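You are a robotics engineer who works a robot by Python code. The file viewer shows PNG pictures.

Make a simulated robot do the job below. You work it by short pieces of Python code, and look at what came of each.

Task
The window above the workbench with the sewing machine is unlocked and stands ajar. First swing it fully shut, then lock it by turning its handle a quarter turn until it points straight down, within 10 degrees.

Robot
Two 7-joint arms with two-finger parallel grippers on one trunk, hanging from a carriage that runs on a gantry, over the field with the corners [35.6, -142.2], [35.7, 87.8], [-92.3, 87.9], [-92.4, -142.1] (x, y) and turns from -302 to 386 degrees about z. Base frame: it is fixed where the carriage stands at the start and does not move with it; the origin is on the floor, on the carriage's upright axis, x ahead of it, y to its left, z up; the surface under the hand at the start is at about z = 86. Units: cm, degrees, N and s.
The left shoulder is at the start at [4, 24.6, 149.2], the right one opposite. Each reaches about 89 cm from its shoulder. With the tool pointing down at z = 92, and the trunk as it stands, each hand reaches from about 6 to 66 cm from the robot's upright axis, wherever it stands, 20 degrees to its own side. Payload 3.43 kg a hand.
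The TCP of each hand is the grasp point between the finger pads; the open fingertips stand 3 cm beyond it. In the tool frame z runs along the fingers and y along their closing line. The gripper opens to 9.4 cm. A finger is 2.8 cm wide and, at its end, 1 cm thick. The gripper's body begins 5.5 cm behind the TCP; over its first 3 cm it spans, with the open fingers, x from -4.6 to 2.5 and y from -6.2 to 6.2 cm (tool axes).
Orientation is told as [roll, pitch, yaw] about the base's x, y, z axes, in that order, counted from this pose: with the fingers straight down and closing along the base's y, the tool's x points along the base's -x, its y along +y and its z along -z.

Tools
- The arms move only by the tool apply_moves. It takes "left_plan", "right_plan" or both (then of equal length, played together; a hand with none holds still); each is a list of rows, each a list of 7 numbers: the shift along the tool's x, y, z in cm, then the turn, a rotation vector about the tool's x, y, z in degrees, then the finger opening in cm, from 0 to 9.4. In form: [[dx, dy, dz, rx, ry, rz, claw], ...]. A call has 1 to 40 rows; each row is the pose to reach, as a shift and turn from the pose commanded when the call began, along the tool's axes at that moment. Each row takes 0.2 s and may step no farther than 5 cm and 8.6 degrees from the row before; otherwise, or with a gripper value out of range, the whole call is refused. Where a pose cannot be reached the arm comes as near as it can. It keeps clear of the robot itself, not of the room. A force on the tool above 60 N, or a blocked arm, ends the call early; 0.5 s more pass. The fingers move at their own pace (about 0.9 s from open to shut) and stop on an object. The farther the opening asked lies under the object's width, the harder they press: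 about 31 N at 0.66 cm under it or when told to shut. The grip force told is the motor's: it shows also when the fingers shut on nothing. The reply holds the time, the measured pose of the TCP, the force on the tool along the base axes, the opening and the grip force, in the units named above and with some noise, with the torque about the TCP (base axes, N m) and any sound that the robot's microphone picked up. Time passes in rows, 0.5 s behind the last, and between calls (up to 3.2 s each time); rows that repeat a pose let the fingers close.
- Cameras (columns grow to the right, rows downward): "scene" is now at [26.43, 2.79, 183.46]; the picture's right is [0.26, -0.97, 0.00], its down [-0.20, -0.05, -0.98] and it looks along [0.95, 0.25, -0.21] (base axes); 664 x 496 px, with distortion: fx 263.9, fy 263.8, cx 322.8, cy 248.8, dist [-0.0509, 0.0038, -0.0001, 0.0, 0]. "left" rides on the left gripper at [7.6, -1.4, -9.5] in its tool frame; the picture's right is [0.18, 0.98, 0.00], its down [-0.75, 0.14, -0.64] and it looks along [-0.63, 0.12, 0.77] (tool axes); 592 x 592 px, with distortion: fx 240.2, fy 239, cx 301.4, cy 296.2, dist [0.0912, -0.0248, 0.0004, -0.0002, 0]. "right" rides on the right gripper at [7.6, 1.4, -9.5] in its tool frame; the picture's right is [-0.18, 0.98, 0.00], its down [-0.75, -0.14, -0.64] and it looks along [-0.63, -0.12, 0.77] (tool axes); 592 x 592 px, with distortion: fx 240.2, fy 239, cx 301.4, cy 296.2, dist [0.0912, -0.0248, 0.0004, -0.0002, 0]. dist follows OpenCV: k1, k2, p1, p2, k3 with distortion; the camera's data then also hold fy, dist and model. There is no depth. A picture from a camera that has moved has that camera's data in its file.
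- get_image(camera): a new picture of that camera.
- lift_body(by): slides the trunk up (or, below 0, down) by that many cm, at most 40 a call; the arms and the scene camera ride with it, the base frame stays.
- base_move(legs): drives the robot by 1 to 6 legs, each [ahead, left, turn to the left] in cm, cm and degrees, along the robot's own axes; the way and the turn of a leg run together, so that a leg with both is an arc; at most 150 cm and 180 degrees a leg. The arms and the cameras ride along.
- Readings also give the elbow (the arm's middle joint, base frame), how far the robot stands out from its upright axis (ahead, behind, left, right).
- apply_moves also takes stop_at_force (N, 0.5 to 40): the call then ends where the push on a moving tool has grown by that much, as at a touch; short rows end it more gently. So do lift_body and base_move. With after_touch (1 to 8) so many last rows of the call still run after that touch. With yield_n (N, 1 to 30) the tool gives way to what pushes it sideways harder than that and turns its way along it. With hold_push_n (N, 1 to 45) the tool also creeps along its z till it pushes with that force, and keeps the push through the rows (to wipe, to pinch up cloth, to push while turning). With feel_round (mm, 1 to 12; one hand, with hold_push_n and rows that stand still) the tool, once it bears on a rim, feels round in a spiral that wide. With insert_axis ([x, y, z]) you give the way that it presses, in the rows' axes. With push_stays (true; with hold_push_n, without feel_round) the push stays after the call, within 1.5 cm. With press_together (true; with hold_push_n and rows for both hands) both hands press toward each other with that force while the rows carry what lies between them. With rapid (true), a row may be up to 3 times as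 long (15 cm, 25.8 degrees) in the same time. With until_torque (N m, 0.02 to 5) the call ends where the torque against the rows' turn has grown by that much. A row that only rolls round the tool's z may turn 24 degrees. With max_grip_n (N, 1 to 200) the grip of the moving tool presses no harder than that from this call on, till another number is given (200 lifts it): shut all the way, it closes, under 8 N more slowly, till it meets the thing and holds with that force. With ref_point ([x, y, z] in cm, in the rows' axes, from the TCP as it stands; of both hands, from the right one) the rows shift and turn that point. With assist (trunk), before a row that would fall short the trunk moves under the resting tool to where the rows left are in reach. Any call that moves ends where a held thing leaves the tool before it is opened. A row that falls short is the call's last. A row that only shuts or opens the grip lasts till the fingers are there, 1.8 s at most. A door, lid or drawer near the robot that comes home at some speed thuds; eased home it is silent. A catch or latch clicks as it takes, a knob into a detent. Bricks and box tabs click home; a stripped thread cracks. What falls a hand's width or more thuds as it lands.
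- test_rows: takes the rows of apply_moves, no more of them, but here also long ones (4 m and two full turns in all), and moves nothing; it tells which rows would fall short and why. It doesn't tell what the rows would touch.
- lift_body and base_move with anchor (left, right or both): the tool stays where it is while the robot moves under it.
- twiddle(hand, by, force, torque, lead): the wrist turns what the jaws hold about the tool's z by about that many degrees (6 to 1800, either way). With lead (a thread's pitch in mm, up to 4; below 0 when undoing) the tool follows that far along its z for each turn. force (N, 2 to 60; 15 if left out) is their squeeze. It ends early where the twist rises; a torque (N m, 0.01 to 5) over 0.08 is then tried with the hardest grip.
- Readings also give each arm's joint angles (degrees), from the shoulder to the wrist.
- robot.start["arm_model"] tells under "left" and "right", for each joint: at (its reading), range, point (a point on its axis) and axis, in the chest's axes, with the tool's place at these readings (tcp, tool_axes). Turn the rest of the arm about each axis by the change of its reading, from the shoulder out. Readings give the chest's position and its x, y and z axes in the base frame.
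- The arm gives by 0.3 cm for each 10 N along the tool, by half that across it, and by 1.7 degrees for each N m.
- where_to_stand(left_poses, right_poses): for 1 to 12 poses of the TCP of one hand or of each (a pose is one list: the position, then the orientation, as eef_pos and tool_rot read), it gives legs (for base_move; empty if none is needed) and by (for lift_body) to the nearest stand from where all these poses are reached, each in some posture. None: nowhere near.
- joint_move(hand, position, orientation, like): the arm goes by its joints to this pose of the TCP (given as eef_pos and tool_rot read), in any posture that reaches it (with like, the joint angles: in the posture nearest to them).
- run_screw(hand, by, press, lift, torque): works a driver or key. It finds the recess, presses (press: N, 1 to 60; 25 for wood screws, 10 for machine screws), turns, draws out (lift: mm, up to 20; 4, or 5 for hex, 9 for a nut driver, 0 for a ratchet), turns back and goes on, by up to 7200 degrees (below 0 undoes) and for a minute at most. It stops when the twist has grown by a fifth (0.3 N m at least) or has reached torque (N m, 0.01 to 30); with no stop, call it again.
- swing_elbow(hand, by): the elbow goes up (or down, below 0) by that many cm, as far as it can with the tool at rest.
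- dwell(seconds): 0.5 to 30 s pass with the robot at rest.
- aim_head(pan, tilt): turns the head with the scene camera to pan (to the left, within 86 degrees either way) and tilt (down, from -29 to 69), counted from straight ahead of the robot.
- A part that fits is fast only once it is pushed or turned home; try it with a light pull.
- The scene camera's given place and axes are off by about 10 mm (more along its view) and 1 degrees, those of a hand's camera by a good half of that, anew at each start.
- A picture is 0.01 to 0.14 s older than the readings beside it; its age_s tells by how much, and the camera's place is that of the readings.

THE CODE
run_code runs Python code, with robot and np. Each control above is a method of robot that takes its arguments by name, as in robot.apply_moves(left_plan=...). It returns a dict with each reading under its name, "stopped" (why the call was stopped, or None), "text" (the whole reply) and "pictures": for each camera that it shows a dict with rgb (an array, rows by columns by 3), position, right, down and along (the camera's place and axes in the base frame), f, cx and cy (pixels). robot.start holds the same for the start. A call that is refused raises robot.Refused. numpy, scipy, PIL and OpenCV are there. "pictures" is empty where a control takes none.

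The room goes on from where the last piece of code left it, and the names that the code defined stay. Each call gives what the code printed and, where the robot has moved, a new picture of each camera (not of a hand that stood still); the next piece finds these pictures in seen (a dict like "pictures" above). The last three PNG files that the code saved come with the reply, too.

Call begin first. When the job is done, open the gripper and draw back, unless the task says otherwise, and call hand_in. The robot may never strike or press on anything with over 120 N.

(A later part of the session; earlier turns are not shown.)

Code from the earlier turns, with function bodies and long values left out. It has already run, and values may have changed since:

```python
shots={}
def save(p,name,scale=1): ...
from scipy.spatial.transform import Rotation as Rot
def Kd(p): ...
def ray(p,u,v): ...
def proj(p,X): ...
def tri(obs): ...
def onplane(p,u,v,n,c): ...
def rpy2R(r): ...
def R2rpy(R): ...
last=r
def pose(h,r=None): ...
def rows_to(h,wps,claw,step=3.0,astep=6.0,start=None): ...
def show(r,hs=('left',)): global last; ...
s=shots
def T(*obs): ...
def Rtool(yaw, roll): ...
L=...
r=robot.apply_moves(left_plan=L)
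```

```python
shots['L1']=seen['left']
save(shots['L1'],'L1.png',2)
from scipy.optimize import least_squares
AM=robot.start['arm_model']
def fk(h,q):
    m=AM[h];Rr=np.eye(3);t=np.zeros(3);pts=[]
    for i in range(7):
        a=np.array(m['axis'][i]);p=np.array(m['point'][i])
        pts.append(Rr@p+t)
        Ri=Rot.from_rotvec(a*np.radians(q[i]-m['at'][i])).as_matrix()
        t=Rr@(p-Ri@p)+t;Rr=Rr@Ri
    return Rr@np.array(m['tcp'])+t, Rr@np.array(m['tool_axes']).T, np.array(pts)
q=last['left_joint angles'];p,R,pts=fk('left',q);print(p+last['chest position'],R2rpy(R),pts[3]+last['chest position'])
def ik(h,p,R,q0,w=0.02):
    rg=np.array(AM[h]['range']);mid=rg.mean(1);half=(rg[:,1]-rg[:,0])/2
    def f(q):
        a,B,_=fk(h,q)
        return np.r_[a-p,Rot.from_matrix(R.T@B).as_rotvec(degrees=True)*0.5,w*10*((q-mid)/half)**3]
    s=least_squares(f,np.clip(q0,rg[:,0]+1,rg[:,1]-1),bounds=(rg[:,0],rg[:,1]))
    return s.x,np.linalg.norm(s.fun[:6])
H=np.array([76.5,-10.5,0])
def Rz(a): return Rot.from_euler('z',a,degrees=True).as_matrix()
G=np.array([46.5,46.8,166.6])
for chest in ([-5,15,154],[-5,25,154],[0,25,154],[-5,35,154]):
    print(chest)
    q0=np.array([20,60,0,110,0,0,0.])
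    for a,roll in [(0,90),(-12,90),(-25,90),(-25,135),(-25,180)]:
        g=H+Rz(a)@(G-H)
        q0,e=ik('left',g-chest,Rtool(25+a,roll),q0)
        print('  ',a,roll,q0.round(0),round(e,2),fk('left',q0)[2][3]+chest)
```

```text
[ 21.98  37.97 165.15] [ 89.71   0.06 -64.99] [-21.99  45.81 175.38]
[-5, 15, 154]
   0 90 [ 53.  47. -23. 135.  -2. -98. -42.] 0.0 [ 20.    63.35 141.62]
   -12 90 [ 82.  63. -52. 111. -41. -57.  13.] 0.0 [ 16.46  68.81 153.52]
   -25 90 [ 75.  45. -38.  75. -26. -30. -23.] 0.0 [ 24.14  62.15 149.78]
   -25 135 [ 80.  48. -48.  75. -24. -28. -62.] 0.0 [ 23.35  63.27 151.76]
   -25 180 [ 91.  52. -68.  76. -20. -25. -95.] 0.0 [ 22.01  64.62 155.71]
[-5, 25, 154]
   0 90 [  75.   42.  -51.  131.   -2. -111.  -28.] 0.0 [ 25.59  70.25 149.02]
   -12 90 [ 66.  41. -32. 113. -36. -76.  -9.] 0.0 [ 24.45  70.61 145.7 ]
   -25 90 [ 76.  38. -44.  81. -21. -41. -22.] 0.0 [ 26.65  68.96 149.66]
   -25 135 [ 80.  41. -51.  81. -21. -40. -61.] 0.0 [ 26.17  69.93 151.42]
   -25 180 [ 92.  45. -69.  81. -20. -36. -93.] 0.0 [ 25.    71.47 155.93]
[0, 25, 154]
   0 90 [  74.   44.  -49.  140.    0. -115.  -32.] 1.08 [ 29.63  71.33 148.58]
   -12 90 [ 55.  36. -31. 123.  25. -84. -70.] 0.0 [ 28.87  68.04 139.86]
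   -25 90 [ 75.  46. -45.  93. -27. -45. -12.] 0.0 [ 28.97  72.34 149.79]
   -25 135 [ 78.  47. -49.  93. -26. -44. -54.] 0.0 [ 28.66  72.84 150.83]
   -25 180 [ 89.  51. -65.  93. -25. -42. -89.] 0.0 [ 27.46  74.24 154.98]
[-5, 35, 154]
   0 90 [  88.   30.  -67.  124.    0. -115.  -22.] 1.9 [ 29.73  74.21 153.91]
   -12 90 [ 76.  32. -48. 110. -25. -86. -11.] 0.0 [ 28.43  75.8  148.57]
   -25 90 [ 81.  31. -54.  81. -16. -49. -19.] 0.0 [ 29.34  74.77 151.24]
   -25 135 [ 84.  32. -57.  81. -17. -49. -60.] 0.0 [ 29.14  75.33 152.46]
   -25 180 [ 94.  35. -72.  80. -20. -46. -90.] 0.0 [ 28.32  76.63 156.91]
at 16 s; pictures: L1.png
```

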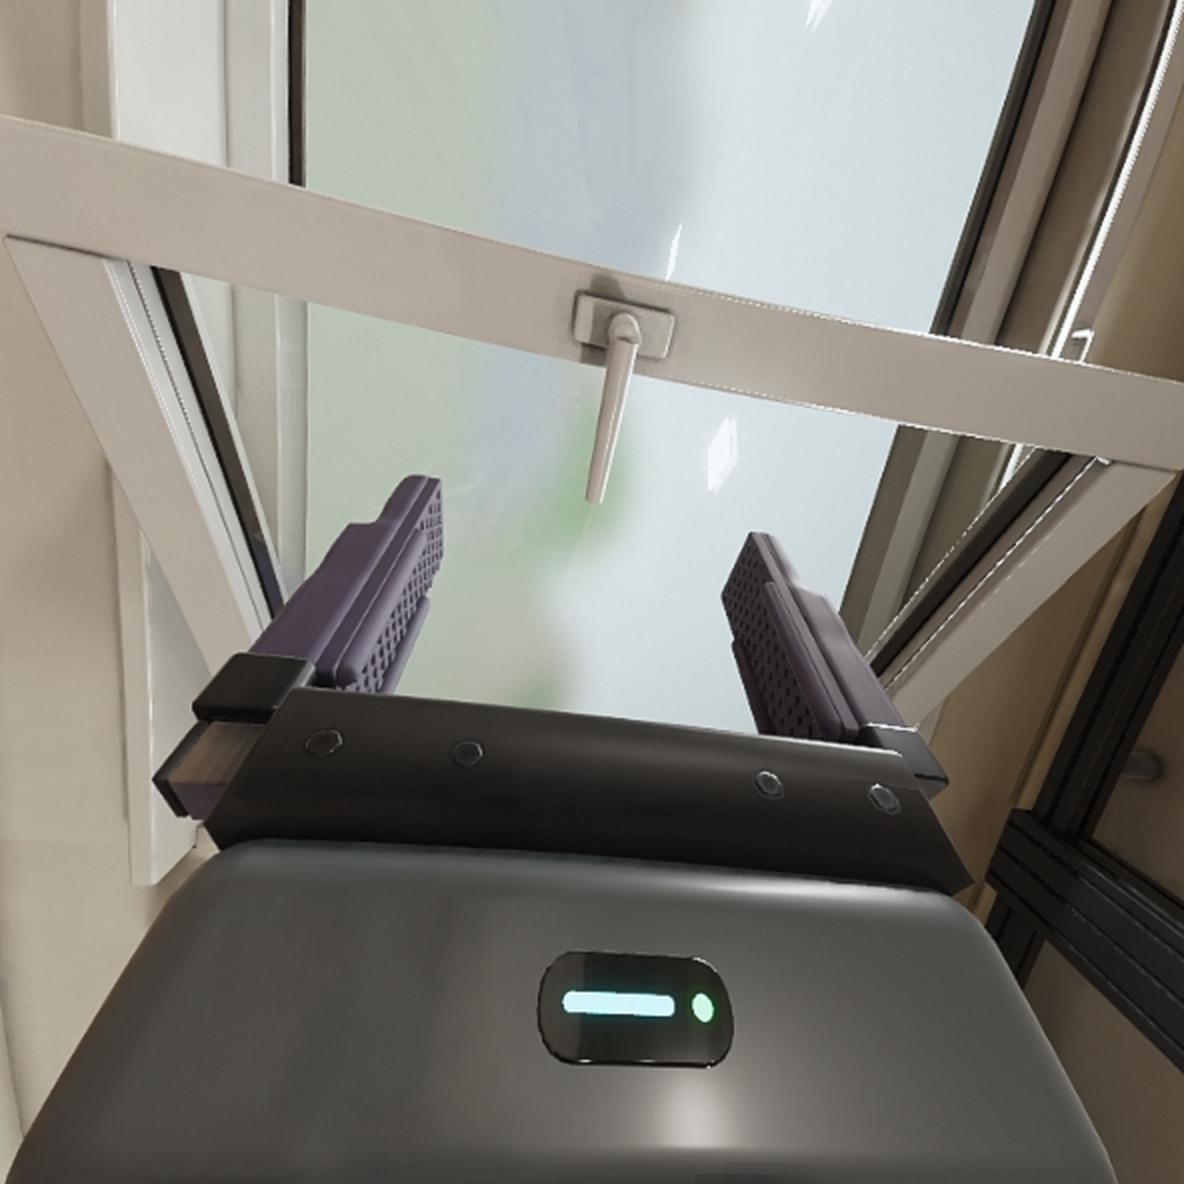

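```python
r=robot.swing_elbow(hand='left',by=-25);show(r)
n25=np.array([np.cos(np.radians(25)),np.sin(np.radians(25)),0]);l25=np.array([-n25[1],n25[0],0])
def go(wps,claw,step=3.0,astep=6.0,h='left',**kw):
    L=rows_to(h,wps,claw,step,astep)
    t=robot.test_rows(**{h+'_plan':L})['text']
    if 'short' in t:
        print(t);raise RuntimeError('short')
    r=robot.apply_moves(**{h+'_plan':L},**kw);show(r,(h,));return r
def pic(c,name=None):
    p=robot.get_image(camera=c)['pictures'][c]
    if name: shots[name]=p
    return p
for nm,off in [('L2',np.array([0,0,5.])),('L3',np.array([0,0,-5.])),('L4',-6*l25)]:
    go([(G-10*n25+off,Rtool(25,90))],9.4)
    robot.dwell(seconds=0.5)
    save(pic('left',nm),nm+'.png',2)
```

```text
stopped None
left pos [21.92, 38.16, 165.2] rot [89.8, 0.0, -64.9] F [-0.7, -0.2, 0.2] T [-0.01, 0.01, 0.02] w 9.4 g 0.1 q [-23.0, 121.6, 58.1, 127.2, -83.6, -47.8, 81.0] elb [-16.08, 52.01, 166.6]
stopped None
left pos [37.52, 42.56, 171.52] rot [90.2, 0.0, -65.2] F [-0.1, 0.0, -1.2] T [0.0, 0.02, 0.0] w 9.4 g 0.0 q [-33.0, 131.5, 53.8, 90.9, -47.4, -40.7, 47.3] elb [-11.0, 48.3, 168.59]
stopped None
left pos [37.38, 42.33, 161.42] rot [90.0, 0.0, -64.8] F [-0.2, 0.0, -0.7] T [-0.03, 0.05, 0.0] w 9.4 g 0.0 q [-37.2, 127.1, 47.9, 101.2, -41.2, -50.9, 50.3] elb [-10.44, 50.14, 165.39]
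stopped None
left pos [40.09, 37.16, 166.69] rot [90.0, 0.0, -64.8] F [-0.3, -0.2, 0.1] T [0.03, 0.02, -0.01] w 9.4 g 0.1 q [-40.5, 137.6, 56.3, 91.6, -50.9, -47.1, 56.0] elb [-6.86, 45.45, 168.86]
at 23 s; pictures: scene, left, L2.png, L3.png, L4.png
```

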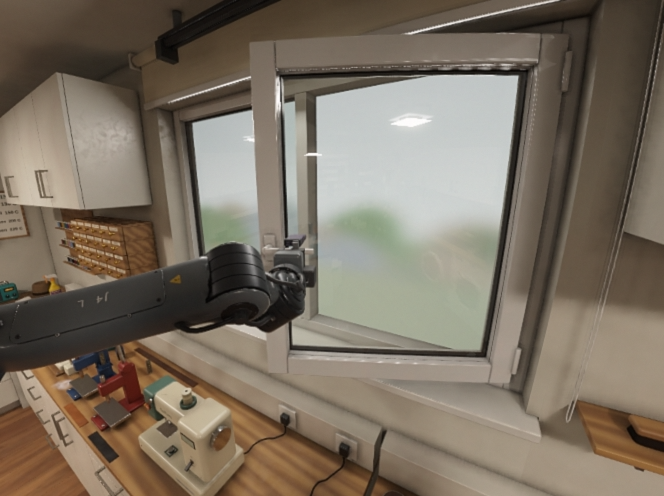

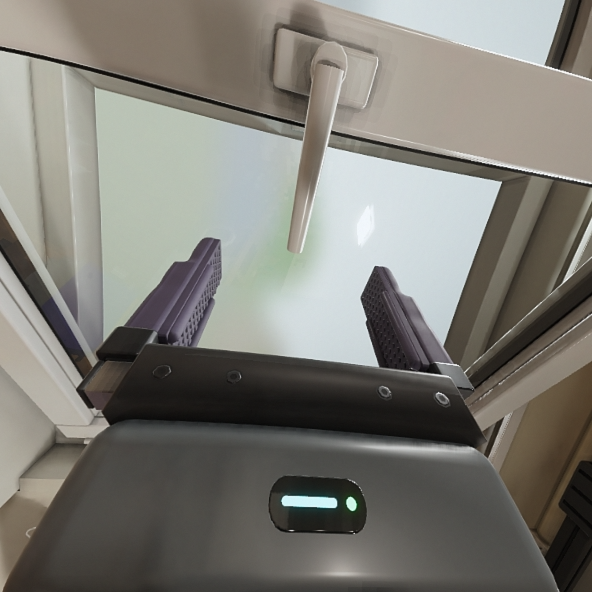

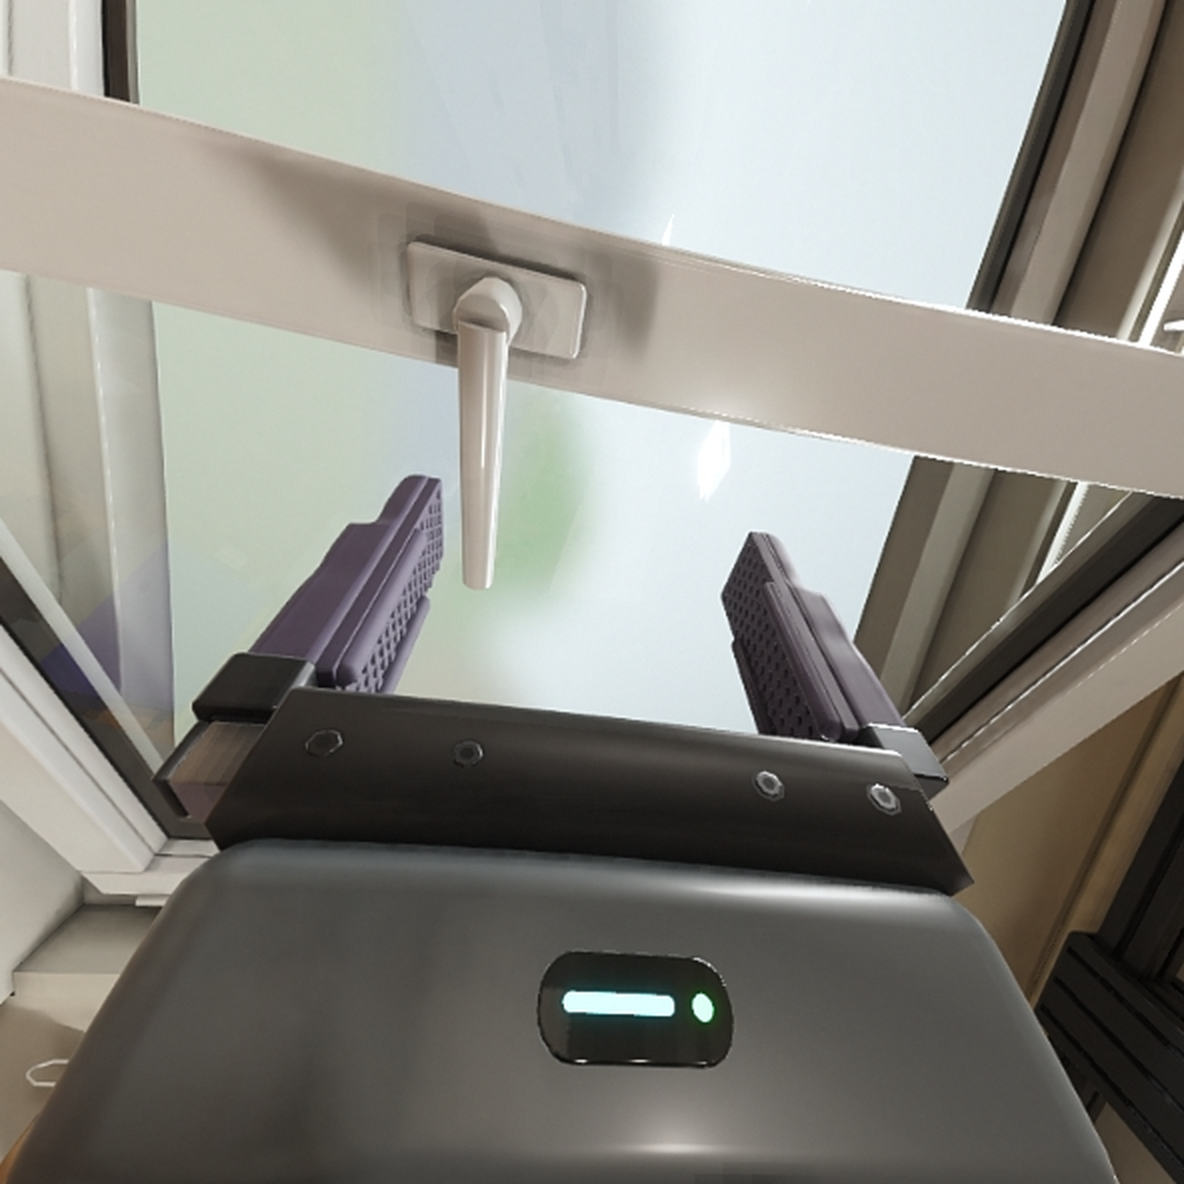

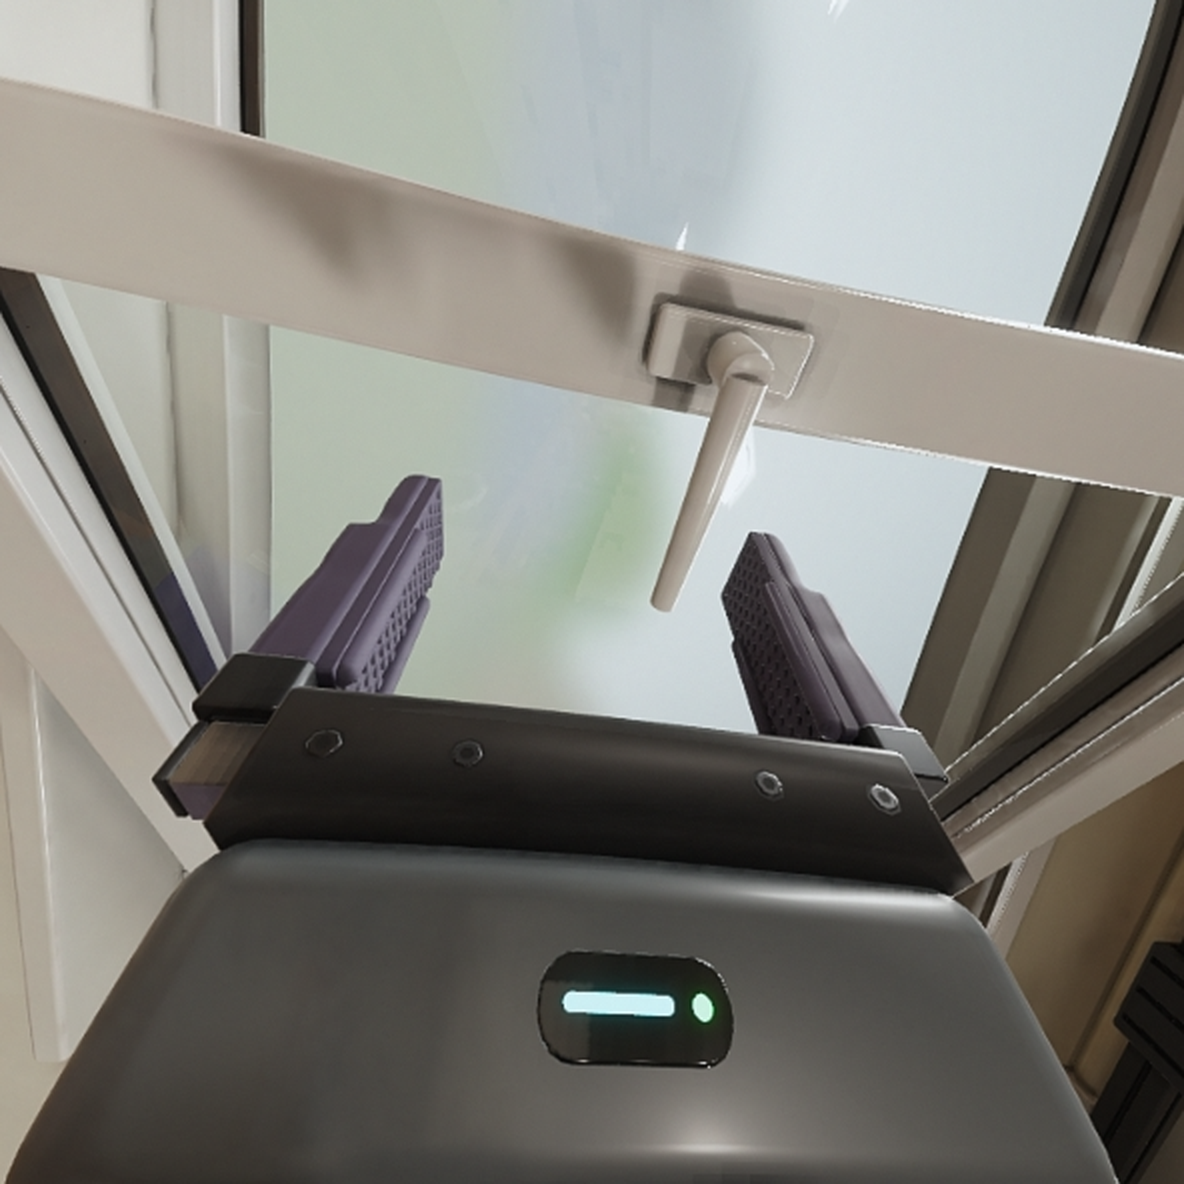

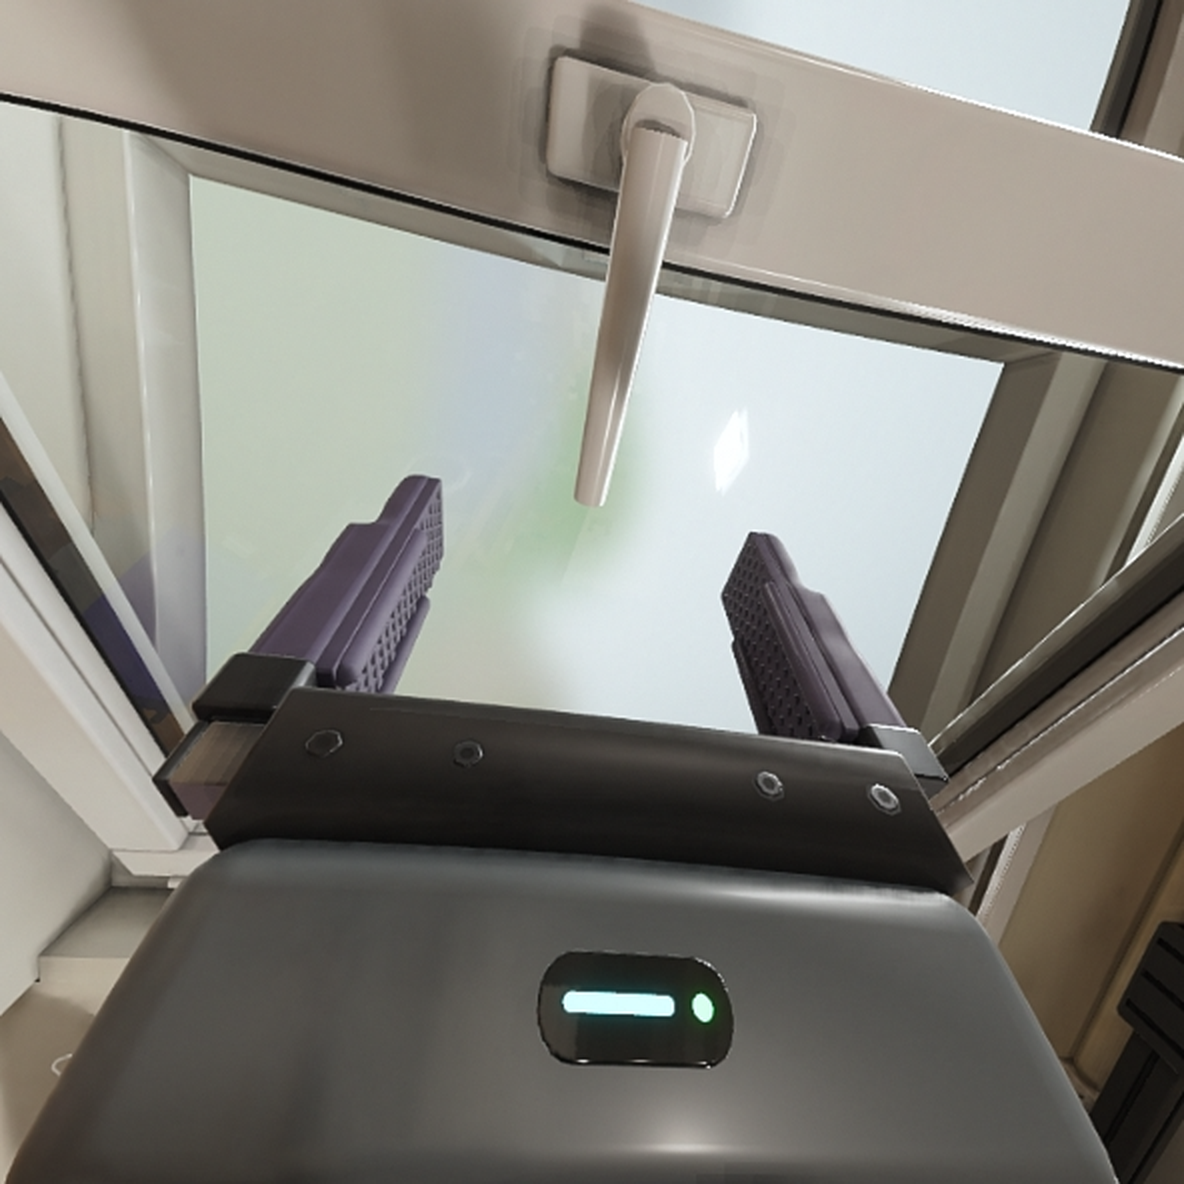

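```python
P={}
P['tip']=T(('L1',2,594,500),('L2',2,479,584),('L3',2,661,607),('L4',2,589,501))
P['leverstart_front']=T(('L2',2,480,325),('L3',2,747,377),('L4',2,662,128))
P['pl_a']=T(('L1',2,580,295),('L2',2,409,242),('L3',2,662,303),('L4',2,556,56))
P['pl_b']=T(('L1',2,675,316),('L2',2,586,285),('L3',2,814,335),('L4',2,758,114))
P['pl_c']=T(('L1',2,666,359),('L2',2,577,360),('L3',2,794,400),('L4',2,729,219))
P['pl_d']=T(('L1',2,575,341),('L2',2,414,323),('L3',2,650,374),('L4',2,549,175))
for k,(X,e) in P.items(): print(k,X,'n',round(X@n25,2),'l',round(X@l25,2),e)
# sash face: joint lines at the bottom and top in L1
for k in ['L1','L2','L3','L4']: print(k,shots[k]['position'])
for nm,X in [('jointBL',[49.14,48.31,128.05]),('jointBR',[73.75,-4.93,127.96])]:
    print(nm,np.array(X)@n25,np.array(X)@l25)
print(onplane(shots['L1'],5/2,237/2,[0,0,1],128), onplane(shots['L2'],60/2,890/2,[0,0,1],128))
```

```text
tip [ 51.08  38.16 166.49] n 62.42 l 13.0 [[0.5, -0.1], [-0.5, -0.3], [0.7, -0.7], [-1.2, 1.4]]
leverstart_front [ 45.51  49.21 166.54] n 62.05 l 25.37 [[0.5, -0.1], [1.4, -0.3], [-2.2, 0.8]]
pl_a [ 48.63  51.97 163.12] n 66.04 l 26.54 [[0.7, -1.0], [-0.1, 1.5], [0.2, -0.1], [-1.2, 0.6]]
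pl_b [ 48.66  51.95 169.97] n 66.06 l 26.52 [[0.9, -0.8], [-0.7, 1.5], [0.4, -0.2], [-1.2, 0.4]]
pl_c [ 49.29  49.33 170.  ] n 65.51 l 23.88 [[0.8, -0.8], [-0.6, 1.1], [-1.3, 0.6], [0.8, -0.6]]
pl_d [ 49.48  49.36 163.21] n 65.7 l 23.82 [[0.8, -1.2], [0.5, 2.3], [-0.6, 0.3], [-1.2, -0.7]]
L1 [ 10.15  40.8  163.61]
L2 [ 25.83  45.27 169.97]
L3 [ 25.55  44.91 159.95]
L4 [ 28.22  39.86 165.21]
jointBL 64.95265287967418 23.016267809802592
jointBR 64.75669126357128 -35.63619419346727
[ 49.48  47.76 128.  ] [ 70.87  -4.01 128.  ]
at 23 s; pictures: none, as the robot has not moved
```

```python
G=61.7*n25+18.3*l25+np.array([0,0,166.55]);PV=61.7*n25+25.3*l25+np.array([0,0,166.55]);print(G,PV)
def Rx(a): return Rot.from_euler('x',a,degrees=True).as_matrix()
def path():
    out=[(G-10*n25,Rtool(25,90))]
    for a in (0,-8,-16,-25): out.append((H+Rz(a)@(G-H),Rtool(25+a,90)))
    g=out[-1][0];pv=H+Rz(-25)@(PV-H)
    for b in (30,60,90): out.append((pv+Rx(b)@(g-pv),Rtool(0,90+b)))
    return out
for chest in ([-10,8,152],[-8,12,152]):
  for q0 in (np.array(last['left_joint angles']),np.array([60,50,-30,120,-10,-80,-20.])):
    print(chest)
    for g,R in path():
        q0,e=ik('left',g-chest,R,q0)
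        print('  ',g,q0.round(0),round(e,2),fk('left',q0)[2][3]+chest)
```

```text
[ 48.19  42.66 166.55] [ 45.23  49.01 166.55]
[-10, 8, 152]
   [ 39.12  38.43 166.55] [-11. 147.  43. 134. -84. -37. 111.] 0.48 [  2.11  49.26 180.54]
   [ 48.19  42.66 166.55] [-25. 138.  46. 117. -71. -48.  86.] 0.01 [  7.06  53.78 175.22]
   [ 55.86  46.08 166.55] [-34. 126.  48. 105. -38. -46.  47.] 0.0 [  7.85  58.57 169.1 ]
   [ 63.94  48.41 166.55] [-41. 130.  45.  87. -17. -30.  34.] 0.0 [ 11.16  57.11 168.23]
   [ 73.3   49.65 166.55] [-56. 141.  49.  58.  -4.  -8.  31.] 0.0 [ 18.16  52.22 165.76]
   [ 73.3   50.58 163.05] [-57. 140.  45.  60.   1.  -9.   3.] 0.0 [ 18.16  52.84 164.84]
   [ 73.3   53.15 160.49] [-59. 139.  41.  58.   5.  -8. -26.] 0.0 [ 18.23  53.36 163.84]
   [ 73.3   56.65 159.55] [-61. 138.  38.  53.   9.  -4. -54.] 0.0 [ 18.41  53.65 162.93]
[-10, 8, 152]
   [ 39.12  38.43 166.55] [  57.   44.  -24.  137.    0. -104.  -47.] 0.0 [ 16.76  55.19 140.59]
   [ 48.19  42.66 166.55] [ 56.  40. -16. 121. -24. -88. -31.] 0.0 [ 17.5   53.86 139.59]
   [ 55.86  46.08 166.55] [ 81.  58. -47. 105. -42. -60.   8.] 0.0 [ 13.79  60.28 151.06]
   [ 63.94  48.41 166.55] [ 77.  51. -42.  87. -27. -43. -14.] 0.0 [ 16.78  57.7  148.96]
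   [ 73.3   49.65 166.55] [ 83.  37. -39.  55. -25. -22. -32.] 0.0 [ 22.23  51.59 151.07]
   [ 73.3   50.58 163.05] [ 81.  41. -46.  58. -22. -19. -57.] 0.0 [ 21.01  53.21 150.07]
   [ 73.3   53.15 160.49] [ 85.  46. -59.  57. -17. -13. -78.] 0.0 [ 19.59  55.02 151.17]
   [ 73.3   56.65 159.55] [ 91.  48. -74.  53. -13.  -6. -99.] 0.0 [ 18.75  55.93 153.33]
[-8, 12, 152]
   [ 39.12  38.43 166.55] [ -9. 147.  48. 137. -84. -32. 111.] 2.83 [  2.95  53.12 180.93]
   [ 48.19  42.66 166.55] [-22. 147.  45. 121. -79. -43. 101.] 0.01 [  9.33  53.2  178.55]
   [ 55.86  46.08 166.55] [-35. 129.  53. 110. -49. -49.  57.] 0.0 [ 10.82  61.22 170.24]
   [ 63.94  48.41 166.55] [-40. 130.  48.  94. -22. -36.  38.] 0.0 [ 12.95  60.9  168.74]
   [ 73.3   49.65 166.55] [-53. 139.  50.  68.  -7. -15.  32.] 0.0 [ 18.85  57.   166.83]
   [ 73.3   50.58 163.05] [-54. 138.  46.  70.  -3. -17.   2.] 0.0 [ 18.86  57.59 165.97]
   [ 73.3   53.15 160.49] [-55. 137.  41.  69.   2. -16. -27.] 0.0 [ 18.72  58.26 165.16]
   [ 73.3   56.65 159.55] [-55. 136.  38.  66.   6. -12. -57.] 0.0 [ 18.5   58.83 164.58]
[-8, 12, 152]
   [ 39.12  38.43 166.55] [  66.   43.  -35.  139.   -0. -112.  -41.] 0.0 [ 20.68  58.5  143.67]
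   [ 48.19  42.66 166.55] [ 62.  44. -32. 125.  -2. -95. -40.] 0.0 [ 19.59  59.2  142.44]
   [ 55.86  46.08 166.55] [ 62.  42. -20. 111. -37. -74. -16.] 0.0 [ 20.07  58.66 142.37]
   [ 63.94  48.41 166.55] [ 79.  52. -46.  93. -30. -49.  -8.] 0.0 [ 18.69  61.86 149.65]
   [ 73.3   49.65 166.55] [ 80.  39. -39.  66. -25. -30. -28.] 0.0 [ 23.64  56.3  149.56]
   [ 73.3   50.58 163.05] [ 78.  42. -44.  69. -21. -27. -54.] 0.0 [ 22.35  57.86 148.54]
   [ 73.3   53.15 160.49] [ 81.  48. -57.  68. -17. -21. -76.] 0.0 [ 20.6   60.03 149.92]
   [ 73.3   56.65 159.55] [ 88.  52. -72.  66. -13. -14. -98.] 0.0 [ 19.27  61.44 152.33]
at 23 s; pictures: none, as the robot has not moved
```

```python
go([(G-18*n25,Rtool(25,90))],9.4)
r=robot.base_move(legs=[[-20,0,0]]);show(r)
r=robot.lift_body(by=3);show(r)
ch=np.array(r['chest position']);print(ch,r['robot x, y, heading'])
tp=np.array([ch[0]+57,ch[1]+34,166.55])
qq,e=ik('left',tp-ch,Rtool(25,90),np.array([56,40,-16,121,-24,-88,-31.]));print(tp,qq,e)
q0=np.array(last['left_joint angles'])
for t in np.linspace(0,1,7):
    a,B,pts=fk('left',q0+(qq-q0)*t);print(a+ch,pts[3]+ch,pts[5]+ch)
```

```text
stopped None
left pos [31.68, 35.06, 166.62] rot [90.0, 0.0, -65.4] F [0.3, 0.1, 0.0] T [-0.01, -0.02, 0.04] w 9.4 g 0.1 q [-34.1, 133.1, 59.7, 108.3, -69.5, -49.7, 71.2] elb [-10.25, 47.68, 168.96]
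stopped None
left pos [11.78, 35.32, 166.61] rot [90.0, 0.0, -65.1] F [-0.7, -0.2, 0.4] T [0.01, -0.01, -0.04] w 9.4 g 0.1 q [-34.1, 133.1, 59.7, 108.3, -69.5, -49.7, 71.2] elb [-30.14, 47.57, 168.66]
stopped None
left pos [11.66, 35.18, 169.59] rot [89.9, 0.0, -65.1] F [0.3, 0.2, 0.4] T [0.01, 0.02, 0.0] w 9.4 g 0.0 q [-33.8, 133.3, 59.6, 108.1, -69.5, -49.3, 71.1] elb [-30.26, 47.44, 172.17]
[-49.46  -0.04 151.86] [-49.35, -0.04, 0.2]
[  7.54  33.96 166.55] [ 55.15  40.15 -17.11 123.25 -17.7  -90.51 -35.9 ] 0.0011683212127574318
[ 11.8   34.97 169.66] [-30.13  47.38 171.92] [ -5.47  27.04 169.68]
[  6.55  48.55 173.1 ] [-37.65  53.49 168.01] [ -8.86  37.67 170.85]
[  1.7   57.76 171.2 ] [-42.24  57.31 160.55] [-11.88  44.74 168.53]
[  0.12  60.99 166.33] [-42.45  58.47 151.61] [-12.59  46.97 164.59]
[  2.31  57.59 162.24] [-38.16  56.8  143.73] [-10.94  43.98 161.88]
[  6.06  48.05 162.06] [-30.6   52.43 139.17] [ -8.97  36.44 162.52]
[  7.54  33.96 166.55] [-22.02  45.73 139.18] [ -9.68  25.93 166.55]
at 27 s; pictures: scene, right, left
```

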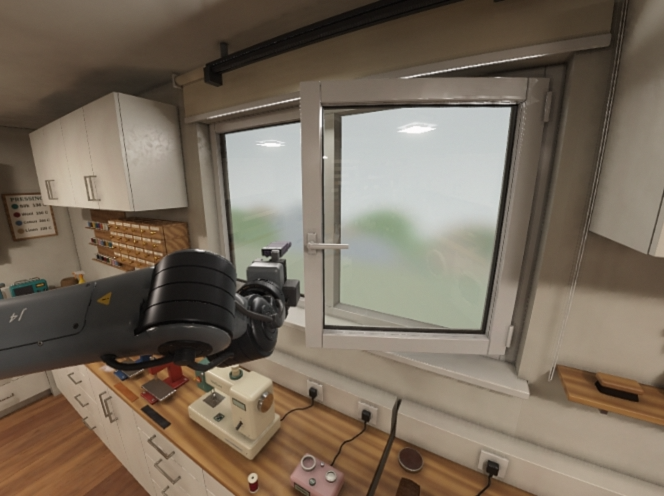

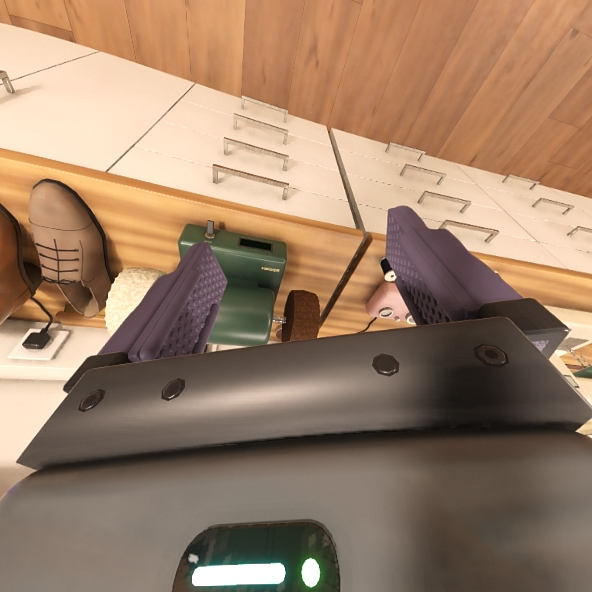

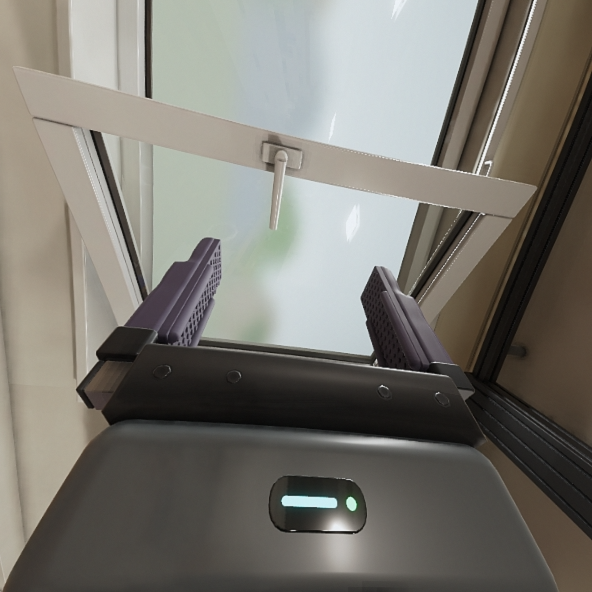

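```python
tp=np.array([ch[0]+54,ch[1]+36,166.55])
qq,e=ik('left',tp-ch,Rtool(25,90),qq);print(qq,e)
r=robot.joint_move(hand='left',position=tp.tolist(),orientation=R2rpy(Rtool(25,90)).tolist(),like=qq.tolist());show(r);print(r['text'])
```

```text
[ 48.93  35.58  -6.1  128.33 -18.98 -91.7  -43.63] 0.0014633307529599863
stopped None
left pos [4.41, 35.88, 166.54] rot [90.1, -0.2, -65.3] F [0.8, 0.3, -0.9] T [0.03, -0.01, 0.01] w 9.4 g 0.1 q [-15.6, 136.1, 39.9, 125.5, -72.5, -46.1, 90.4] elb [-36.28, 46.81, 176.52]
time: 28.6
left_eef_pos: [4.41, 35.88, 166.54]
left_tool_rot: [90.1, -0.2, -65.3]
left_force: [0.8, 0.3, -0.9]
left_torque: [0.03, -0.01, 0.01]
left_gripper_width: 9.4
left_grasp_force: 0.1
left_joint angles: [-15.6, 136.1, 39.9, 125.5, -72.5, -46.1, 90.4]
left_elbow: [-36.28, 46.81, 176.52]
right_eef_pos: [-3.5, 2.21, 120.83]
right_tool_rot: [0.0, -10.0, 25.1]
right_force: [-1.6, -0.6, 0.0]
right_torque: [0.01, 0.02, -0.02]
right_gripper_width: 9.43
right_grasp_force: 0.1
right_joint angles: [93.0, 9.9, -102.1, 96.8, -73.4, -7.2, 151.7]
right_elbow: [-11.58, -27.26, 153.35]
trunk travel left (down, up): [-75.4, 2.7]
robot x, y, heading: [-49.34, -0.04, 0.2]
stands out: [57.4, 9.4, 54.8, 33.5]
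chest position: [-49.34, -0.1, 152.1]
chest axes: [[1.0, 0.0043, 0.0], [-0.0043, 1.0, 0.0], [0.0, 0.0, 1.0]]
head pan, tilt: [30.0, 13.9]
at 29 s; pictures: scene, left
```

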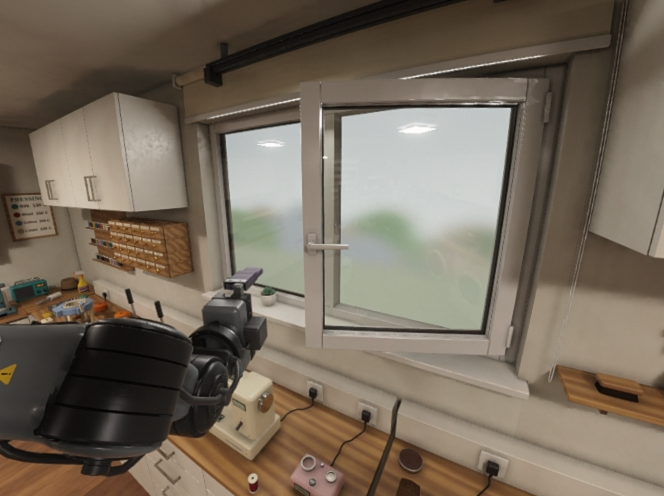

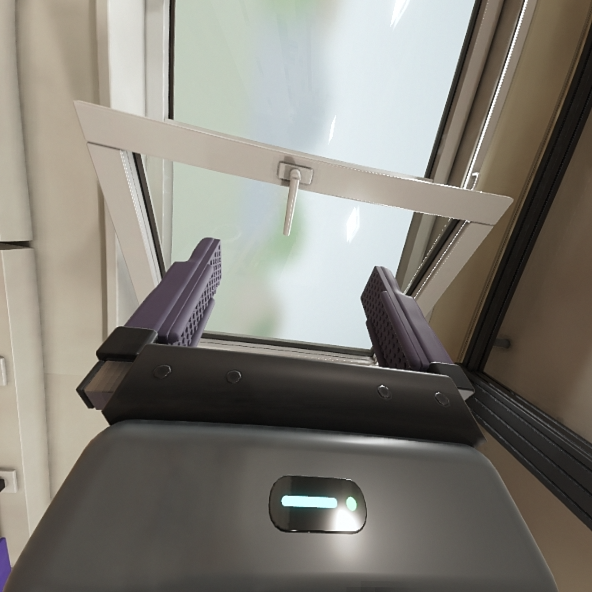

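```python
q0=np.array(last['left_joint angles']);ch=np.array(last['chest position'])
q1=np.array([55.15,40.15,-17.11,123.25,-17.7,-90.51,-35.9])
for t in (1/3,2/3,1):
    q=q0+(q1-q0)*t
    a,B,pts=fk('left',q);print('aim',q,a+ch)
    r=robot.joint_move(hand='left',position=(a+ch).tolist(),orientation=R2rpy(B).tolist(),like=q.tolist());show(r)
```

```text
aim [  7.98 104.12  20.9  124.75 -54.23 -60.9   48.3 ] [  0.52  51.11 168.84]
stopped None
left pos [0.46, 51.04, 168.76] rot [98.4, -2.9, -55.8] F [0.7, -0.4, 0.4] T [-0.05, 0.02, 0.02] w 9.4 g 0.1 q [12.3, 118.4, 8.1, 125.1, -48.2, -56.9, 59.2] elb [-46.18, 54.09, 168.91]
aim [ 31.57  72.13   1.89 124.   -35.97 -75.71   6.2 ] [  2.66  51.54 164.23]
stopped None
left pos [2.5, 51.4, 164.18] rot [95.5, -5.9, -52.2] F [0.2, 0.3, 0.4] T [-0.04, -0.01, -0.03] w 9.4 g 0.0 q [-3.5, 118.2, 18.4, 122.5, -58.0, -61.8, 72.6] elb [-41.72, 54.18, 168.77]
aim [ 55.15  40.15 -17.11 123.25 -17.7  -90.51 -35.9 ] [  7.66  33.9  166.79]
stopped None
left pos [7.57, 33.81, 166.7] rot [89.8, 0.1, -64.9] F [-0.1, -1.0, 0.2] T [-0.01, 0.01, -0.02] w 9.4 g 0.1 q [-25.5, 138.0, 49.0, 118.8, -76.0, -47.6, 89.6] elb [-32.02, 45.33, 174.95]
at 33 s; pictures: scene, left
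```

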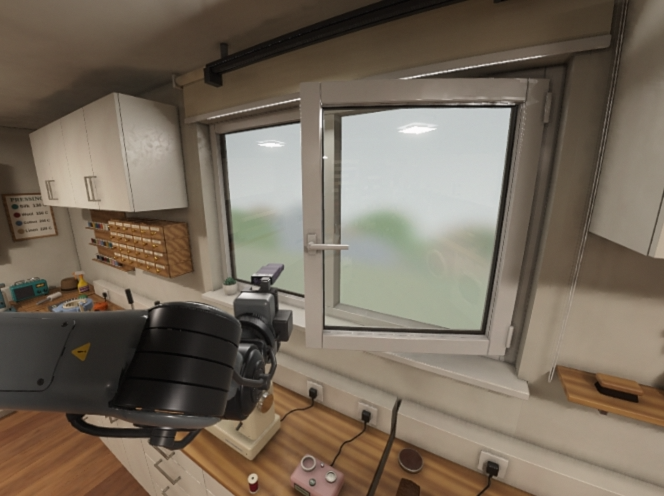

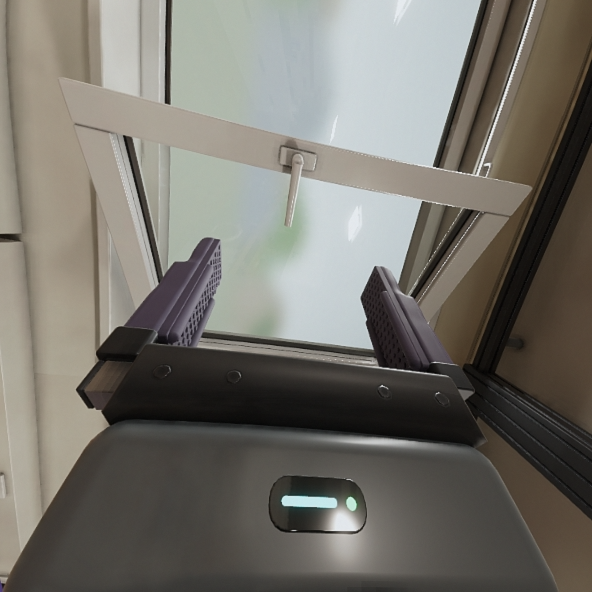

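```python
go([([2,58,164],Rtool(25,90))],9.4)
r=robot.swing_elbow(hand='left',by=-25);show(r);print(r['text'].split('\n')[0:2])
```

```text
stopped None
left pos [2.31, 58.11, 163.95] rot [90.3, 0.0, -65.0] F [-0.1, -0.9, -0.6] T [-0.01, 0.0, 0.05] w 9.4 g 0.1 q [-6.0, 77.9, 43.4, 116.3, -42.5, -44.1, 5.8] elb [-43.76, 58.25, 146.67]
stopped None
left pos [2.16, 58.13, 163.88] rot [90.2, 0.1, -65.1] F [-0.8, 0.4, 0.5] T [-0.04, -0.02, 0.02] w 9.4 g 0.1 q [37.8, 39.6, 35.1, 114.7, -62.5, -60.3, -27.1] elb [-28.23, 47.33, 133.81]
['time: 37.3', 'left_eef_pos: [2.16, 58.13, 163.88]']
at 37 s; pictures: scene, left
```

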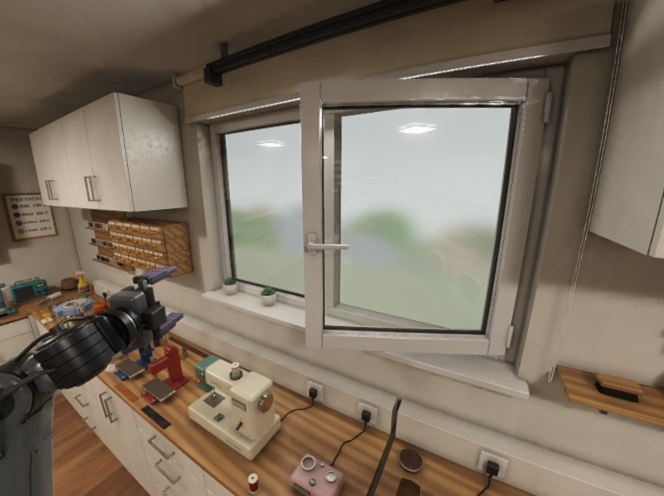

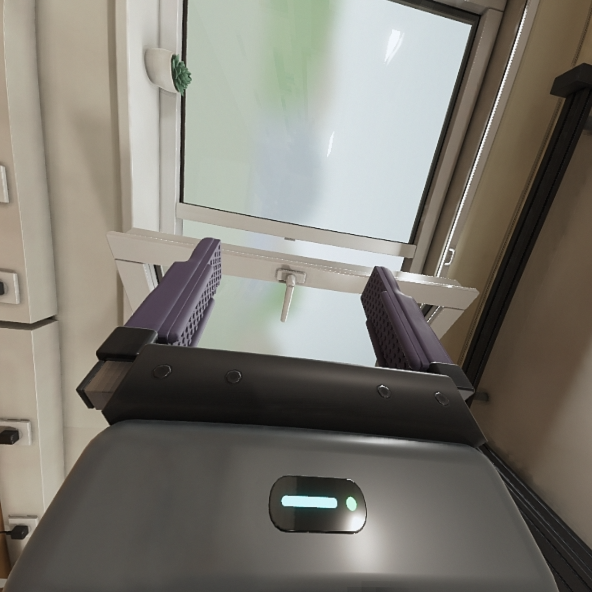

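```python
go([([2,33,166.55],Rtool(25,90))],9.4)
r=robot.base_move(legs=[[31,3,0]]);show(r,('left','right'));print(r['robot x, y, heading'])
go([(G-10*n25,Rtool(25,90))],6.0)
r=robot.base_move(legs=[[9,4,0]],anchor='left');show(r,('left','right'));print(r['robot x, y, heading'])
```

```text
stopped None
left pos [1.7, 32.77, 166.88] rot [90.1, -0.2, -65.1] F [1.2, -0.4, 0.1] T [-0.02, -0.02, 0.02] w 9.4 g 0.1 q [163.7, 39.0, -134.7, 130.2, -83.6, -42.4, 103.7] elb [-35.71, 44.23, 178.4]
stopped None
left pos [32.81, 35.68, 166.88] rot [90.2, -0.2, -65.3] F [0.5, -0.4, 0.8] T [0.01, -0.04, 0.04] w 9.4 g 0.0 q [163.7, 39.0, -134.7, 130.2, -83.6, -42.4, 103.7] elb [-4.78, 47.15, 178.13]
right pos [27.37, 5.01, 120.82] rot [0.0, -10.0, 24.9] F [0.2, -0.1, -0.7] T [0.01, 0.0, -0.02] w 9.43 g 0.0 q [92.4, 9.9, -101.8, 96.7, -73.7, -7.7, 151.5] elb [19.33, -24.35, 152.68]
[-18.43, 2.7, 0.2]
stopped None
left pos [39.17, 38.3, 166.37] rot [90.0, 0.0, -65.1] F [-0.1, -0.4, 0.3] T [0.0, -0.01, 0.02] w 6.01 g 0.1 q [153.0, 46.5, -129.9, 118.5, -73.6, -50.2, 84.0] elb [-1.45, 50.48, 173.62]
stopped None
left pos [39.18, 38.15, 166.41] rot [90.0, -0.1, -65.1] F [-0.7, -0.3, -0.4] T [-0.02, -0.01, 0.01] w 6.01 g 0.2 q [168.1, 33.9, -138.3, 133.9, -83.4, -38.9, 110.5] elb [1.88, 48.28, 180.53]
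right pos [35.29, 8.52, 120.83] rot [0.0, -10.0, 24.9] F [-0.3, 0.3, 0.6] T [0.03, 0.01, 0.0] w 9.43 g 0.0 q [92.4, 9.9, -101.8, 96.7, -73.7, -7.7, 151.5] elb [27.32, -20.89, 153.04]
[-10.59, 6.56, -0.0]
at 48 s; pictures: scene, right, left
```

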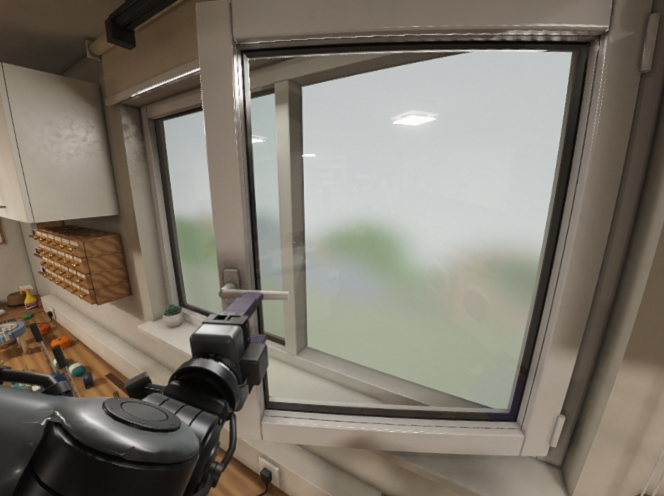

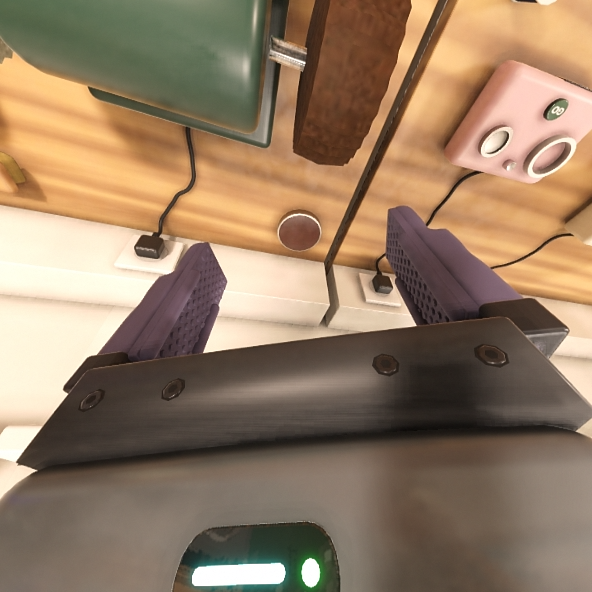

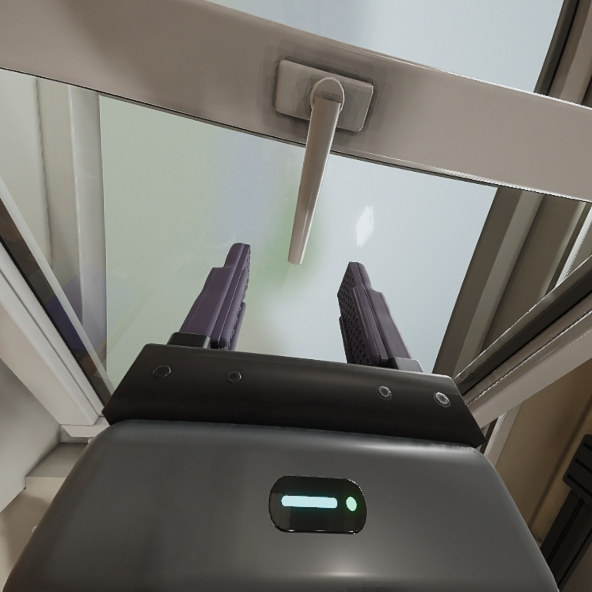

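```python
pp=path()[1:]
rows=rows_to('left',pp,6.0,step=2.5,astep=6)
print(len(rows),robot.test_rows(left_plan=rows)['text'])
p=seen['left']
print(proj(p,P['tip'][0]),proj(p,P['leverstart_front'][0]),proj(p,P['pl_a'][0]),proj(p,P['pl_c'][0]))
print(proj(p,pose('left')[0]))
```

```text
33 every row is in reach
[[294.15 261.64]] [[327.77  97.45]] [[280.02  60.14]] [[361.76 131.6 ]]
[[303.91 290.67]]
at 48 s; pictures: scene
```

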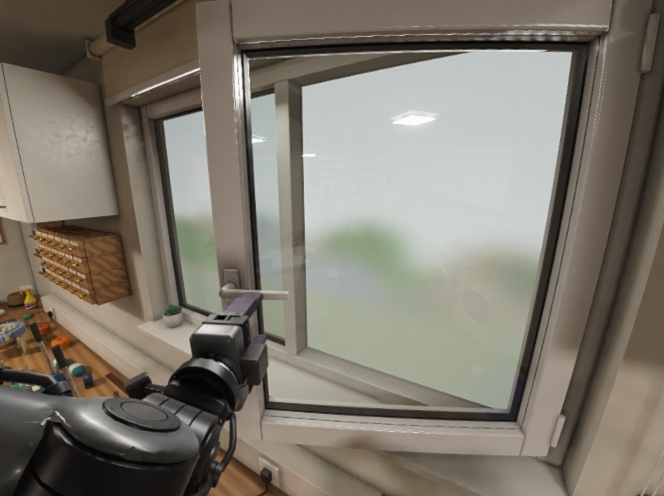

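```python
go([(G-4*n25,Rtool(25,90))],6.0,step=2)
go([(G,Rtool(25,90))],6.0,step=0.8,stop_at_force=4)
r=robot.dwell(seconds=0.5);show(r)
p=pic('left','L5');save(p,'L5.png',2)
tp,R=pose('left')
for y in (-3,3):
    print([proj(p,tp+R@np.array([x,y,3]))[0]*2 for x in (1.4,-1.4)])
print(proj(p,P['tip'][0])*2,proj(p,P['leverstart_front'][0])*2)
```

```text
stopped None
left pos [44.41, 41.14, 166.46] rot [90.0, 0.0, -65.1] F [0.0, -0.7, 0.2] T [0.0, 0.01, -0.02] w 6.01 g 0.1 q [158.9, 43.4, -134.5, 123.7, -77.0, -47.2, 92.5] elb [4.95, 52.8, 175.95]
stopped None
left pos [48.14, 42.71, 166.71] rot [90.0, -0.1, -65.1] F [0.5, 0.1, 1.1] T [-0.01, -0.02, 0.0] w 6.01 g 0.1 q [150.3, 48.7, -127.3, 116.1, -71.1, -51.4, 78.5] elb [7.43, 54.94, 172.36]
stopped None
left pos [48.12, 42.7, 166.69] rot [90.0, -0.1, -65.1] F [0.3, -0.1, 0.4] T [0.0, 0.0, 0.01] w 6.01 g 0.0 q [150.3, 48.8, -127.3, 116.2, -71.0, -51.4, 78.4] elb [7.05, 55.0, 172.05]
[array([509.83, 459.03]), array([504.72, 543.1 ])]
[array([720.27, 495.12]), array([690.7 , 571.12])]
[[572.26 689.99]] [[684.98 231.33]]
at 52 s; pictures: scene, left, L5.png
```

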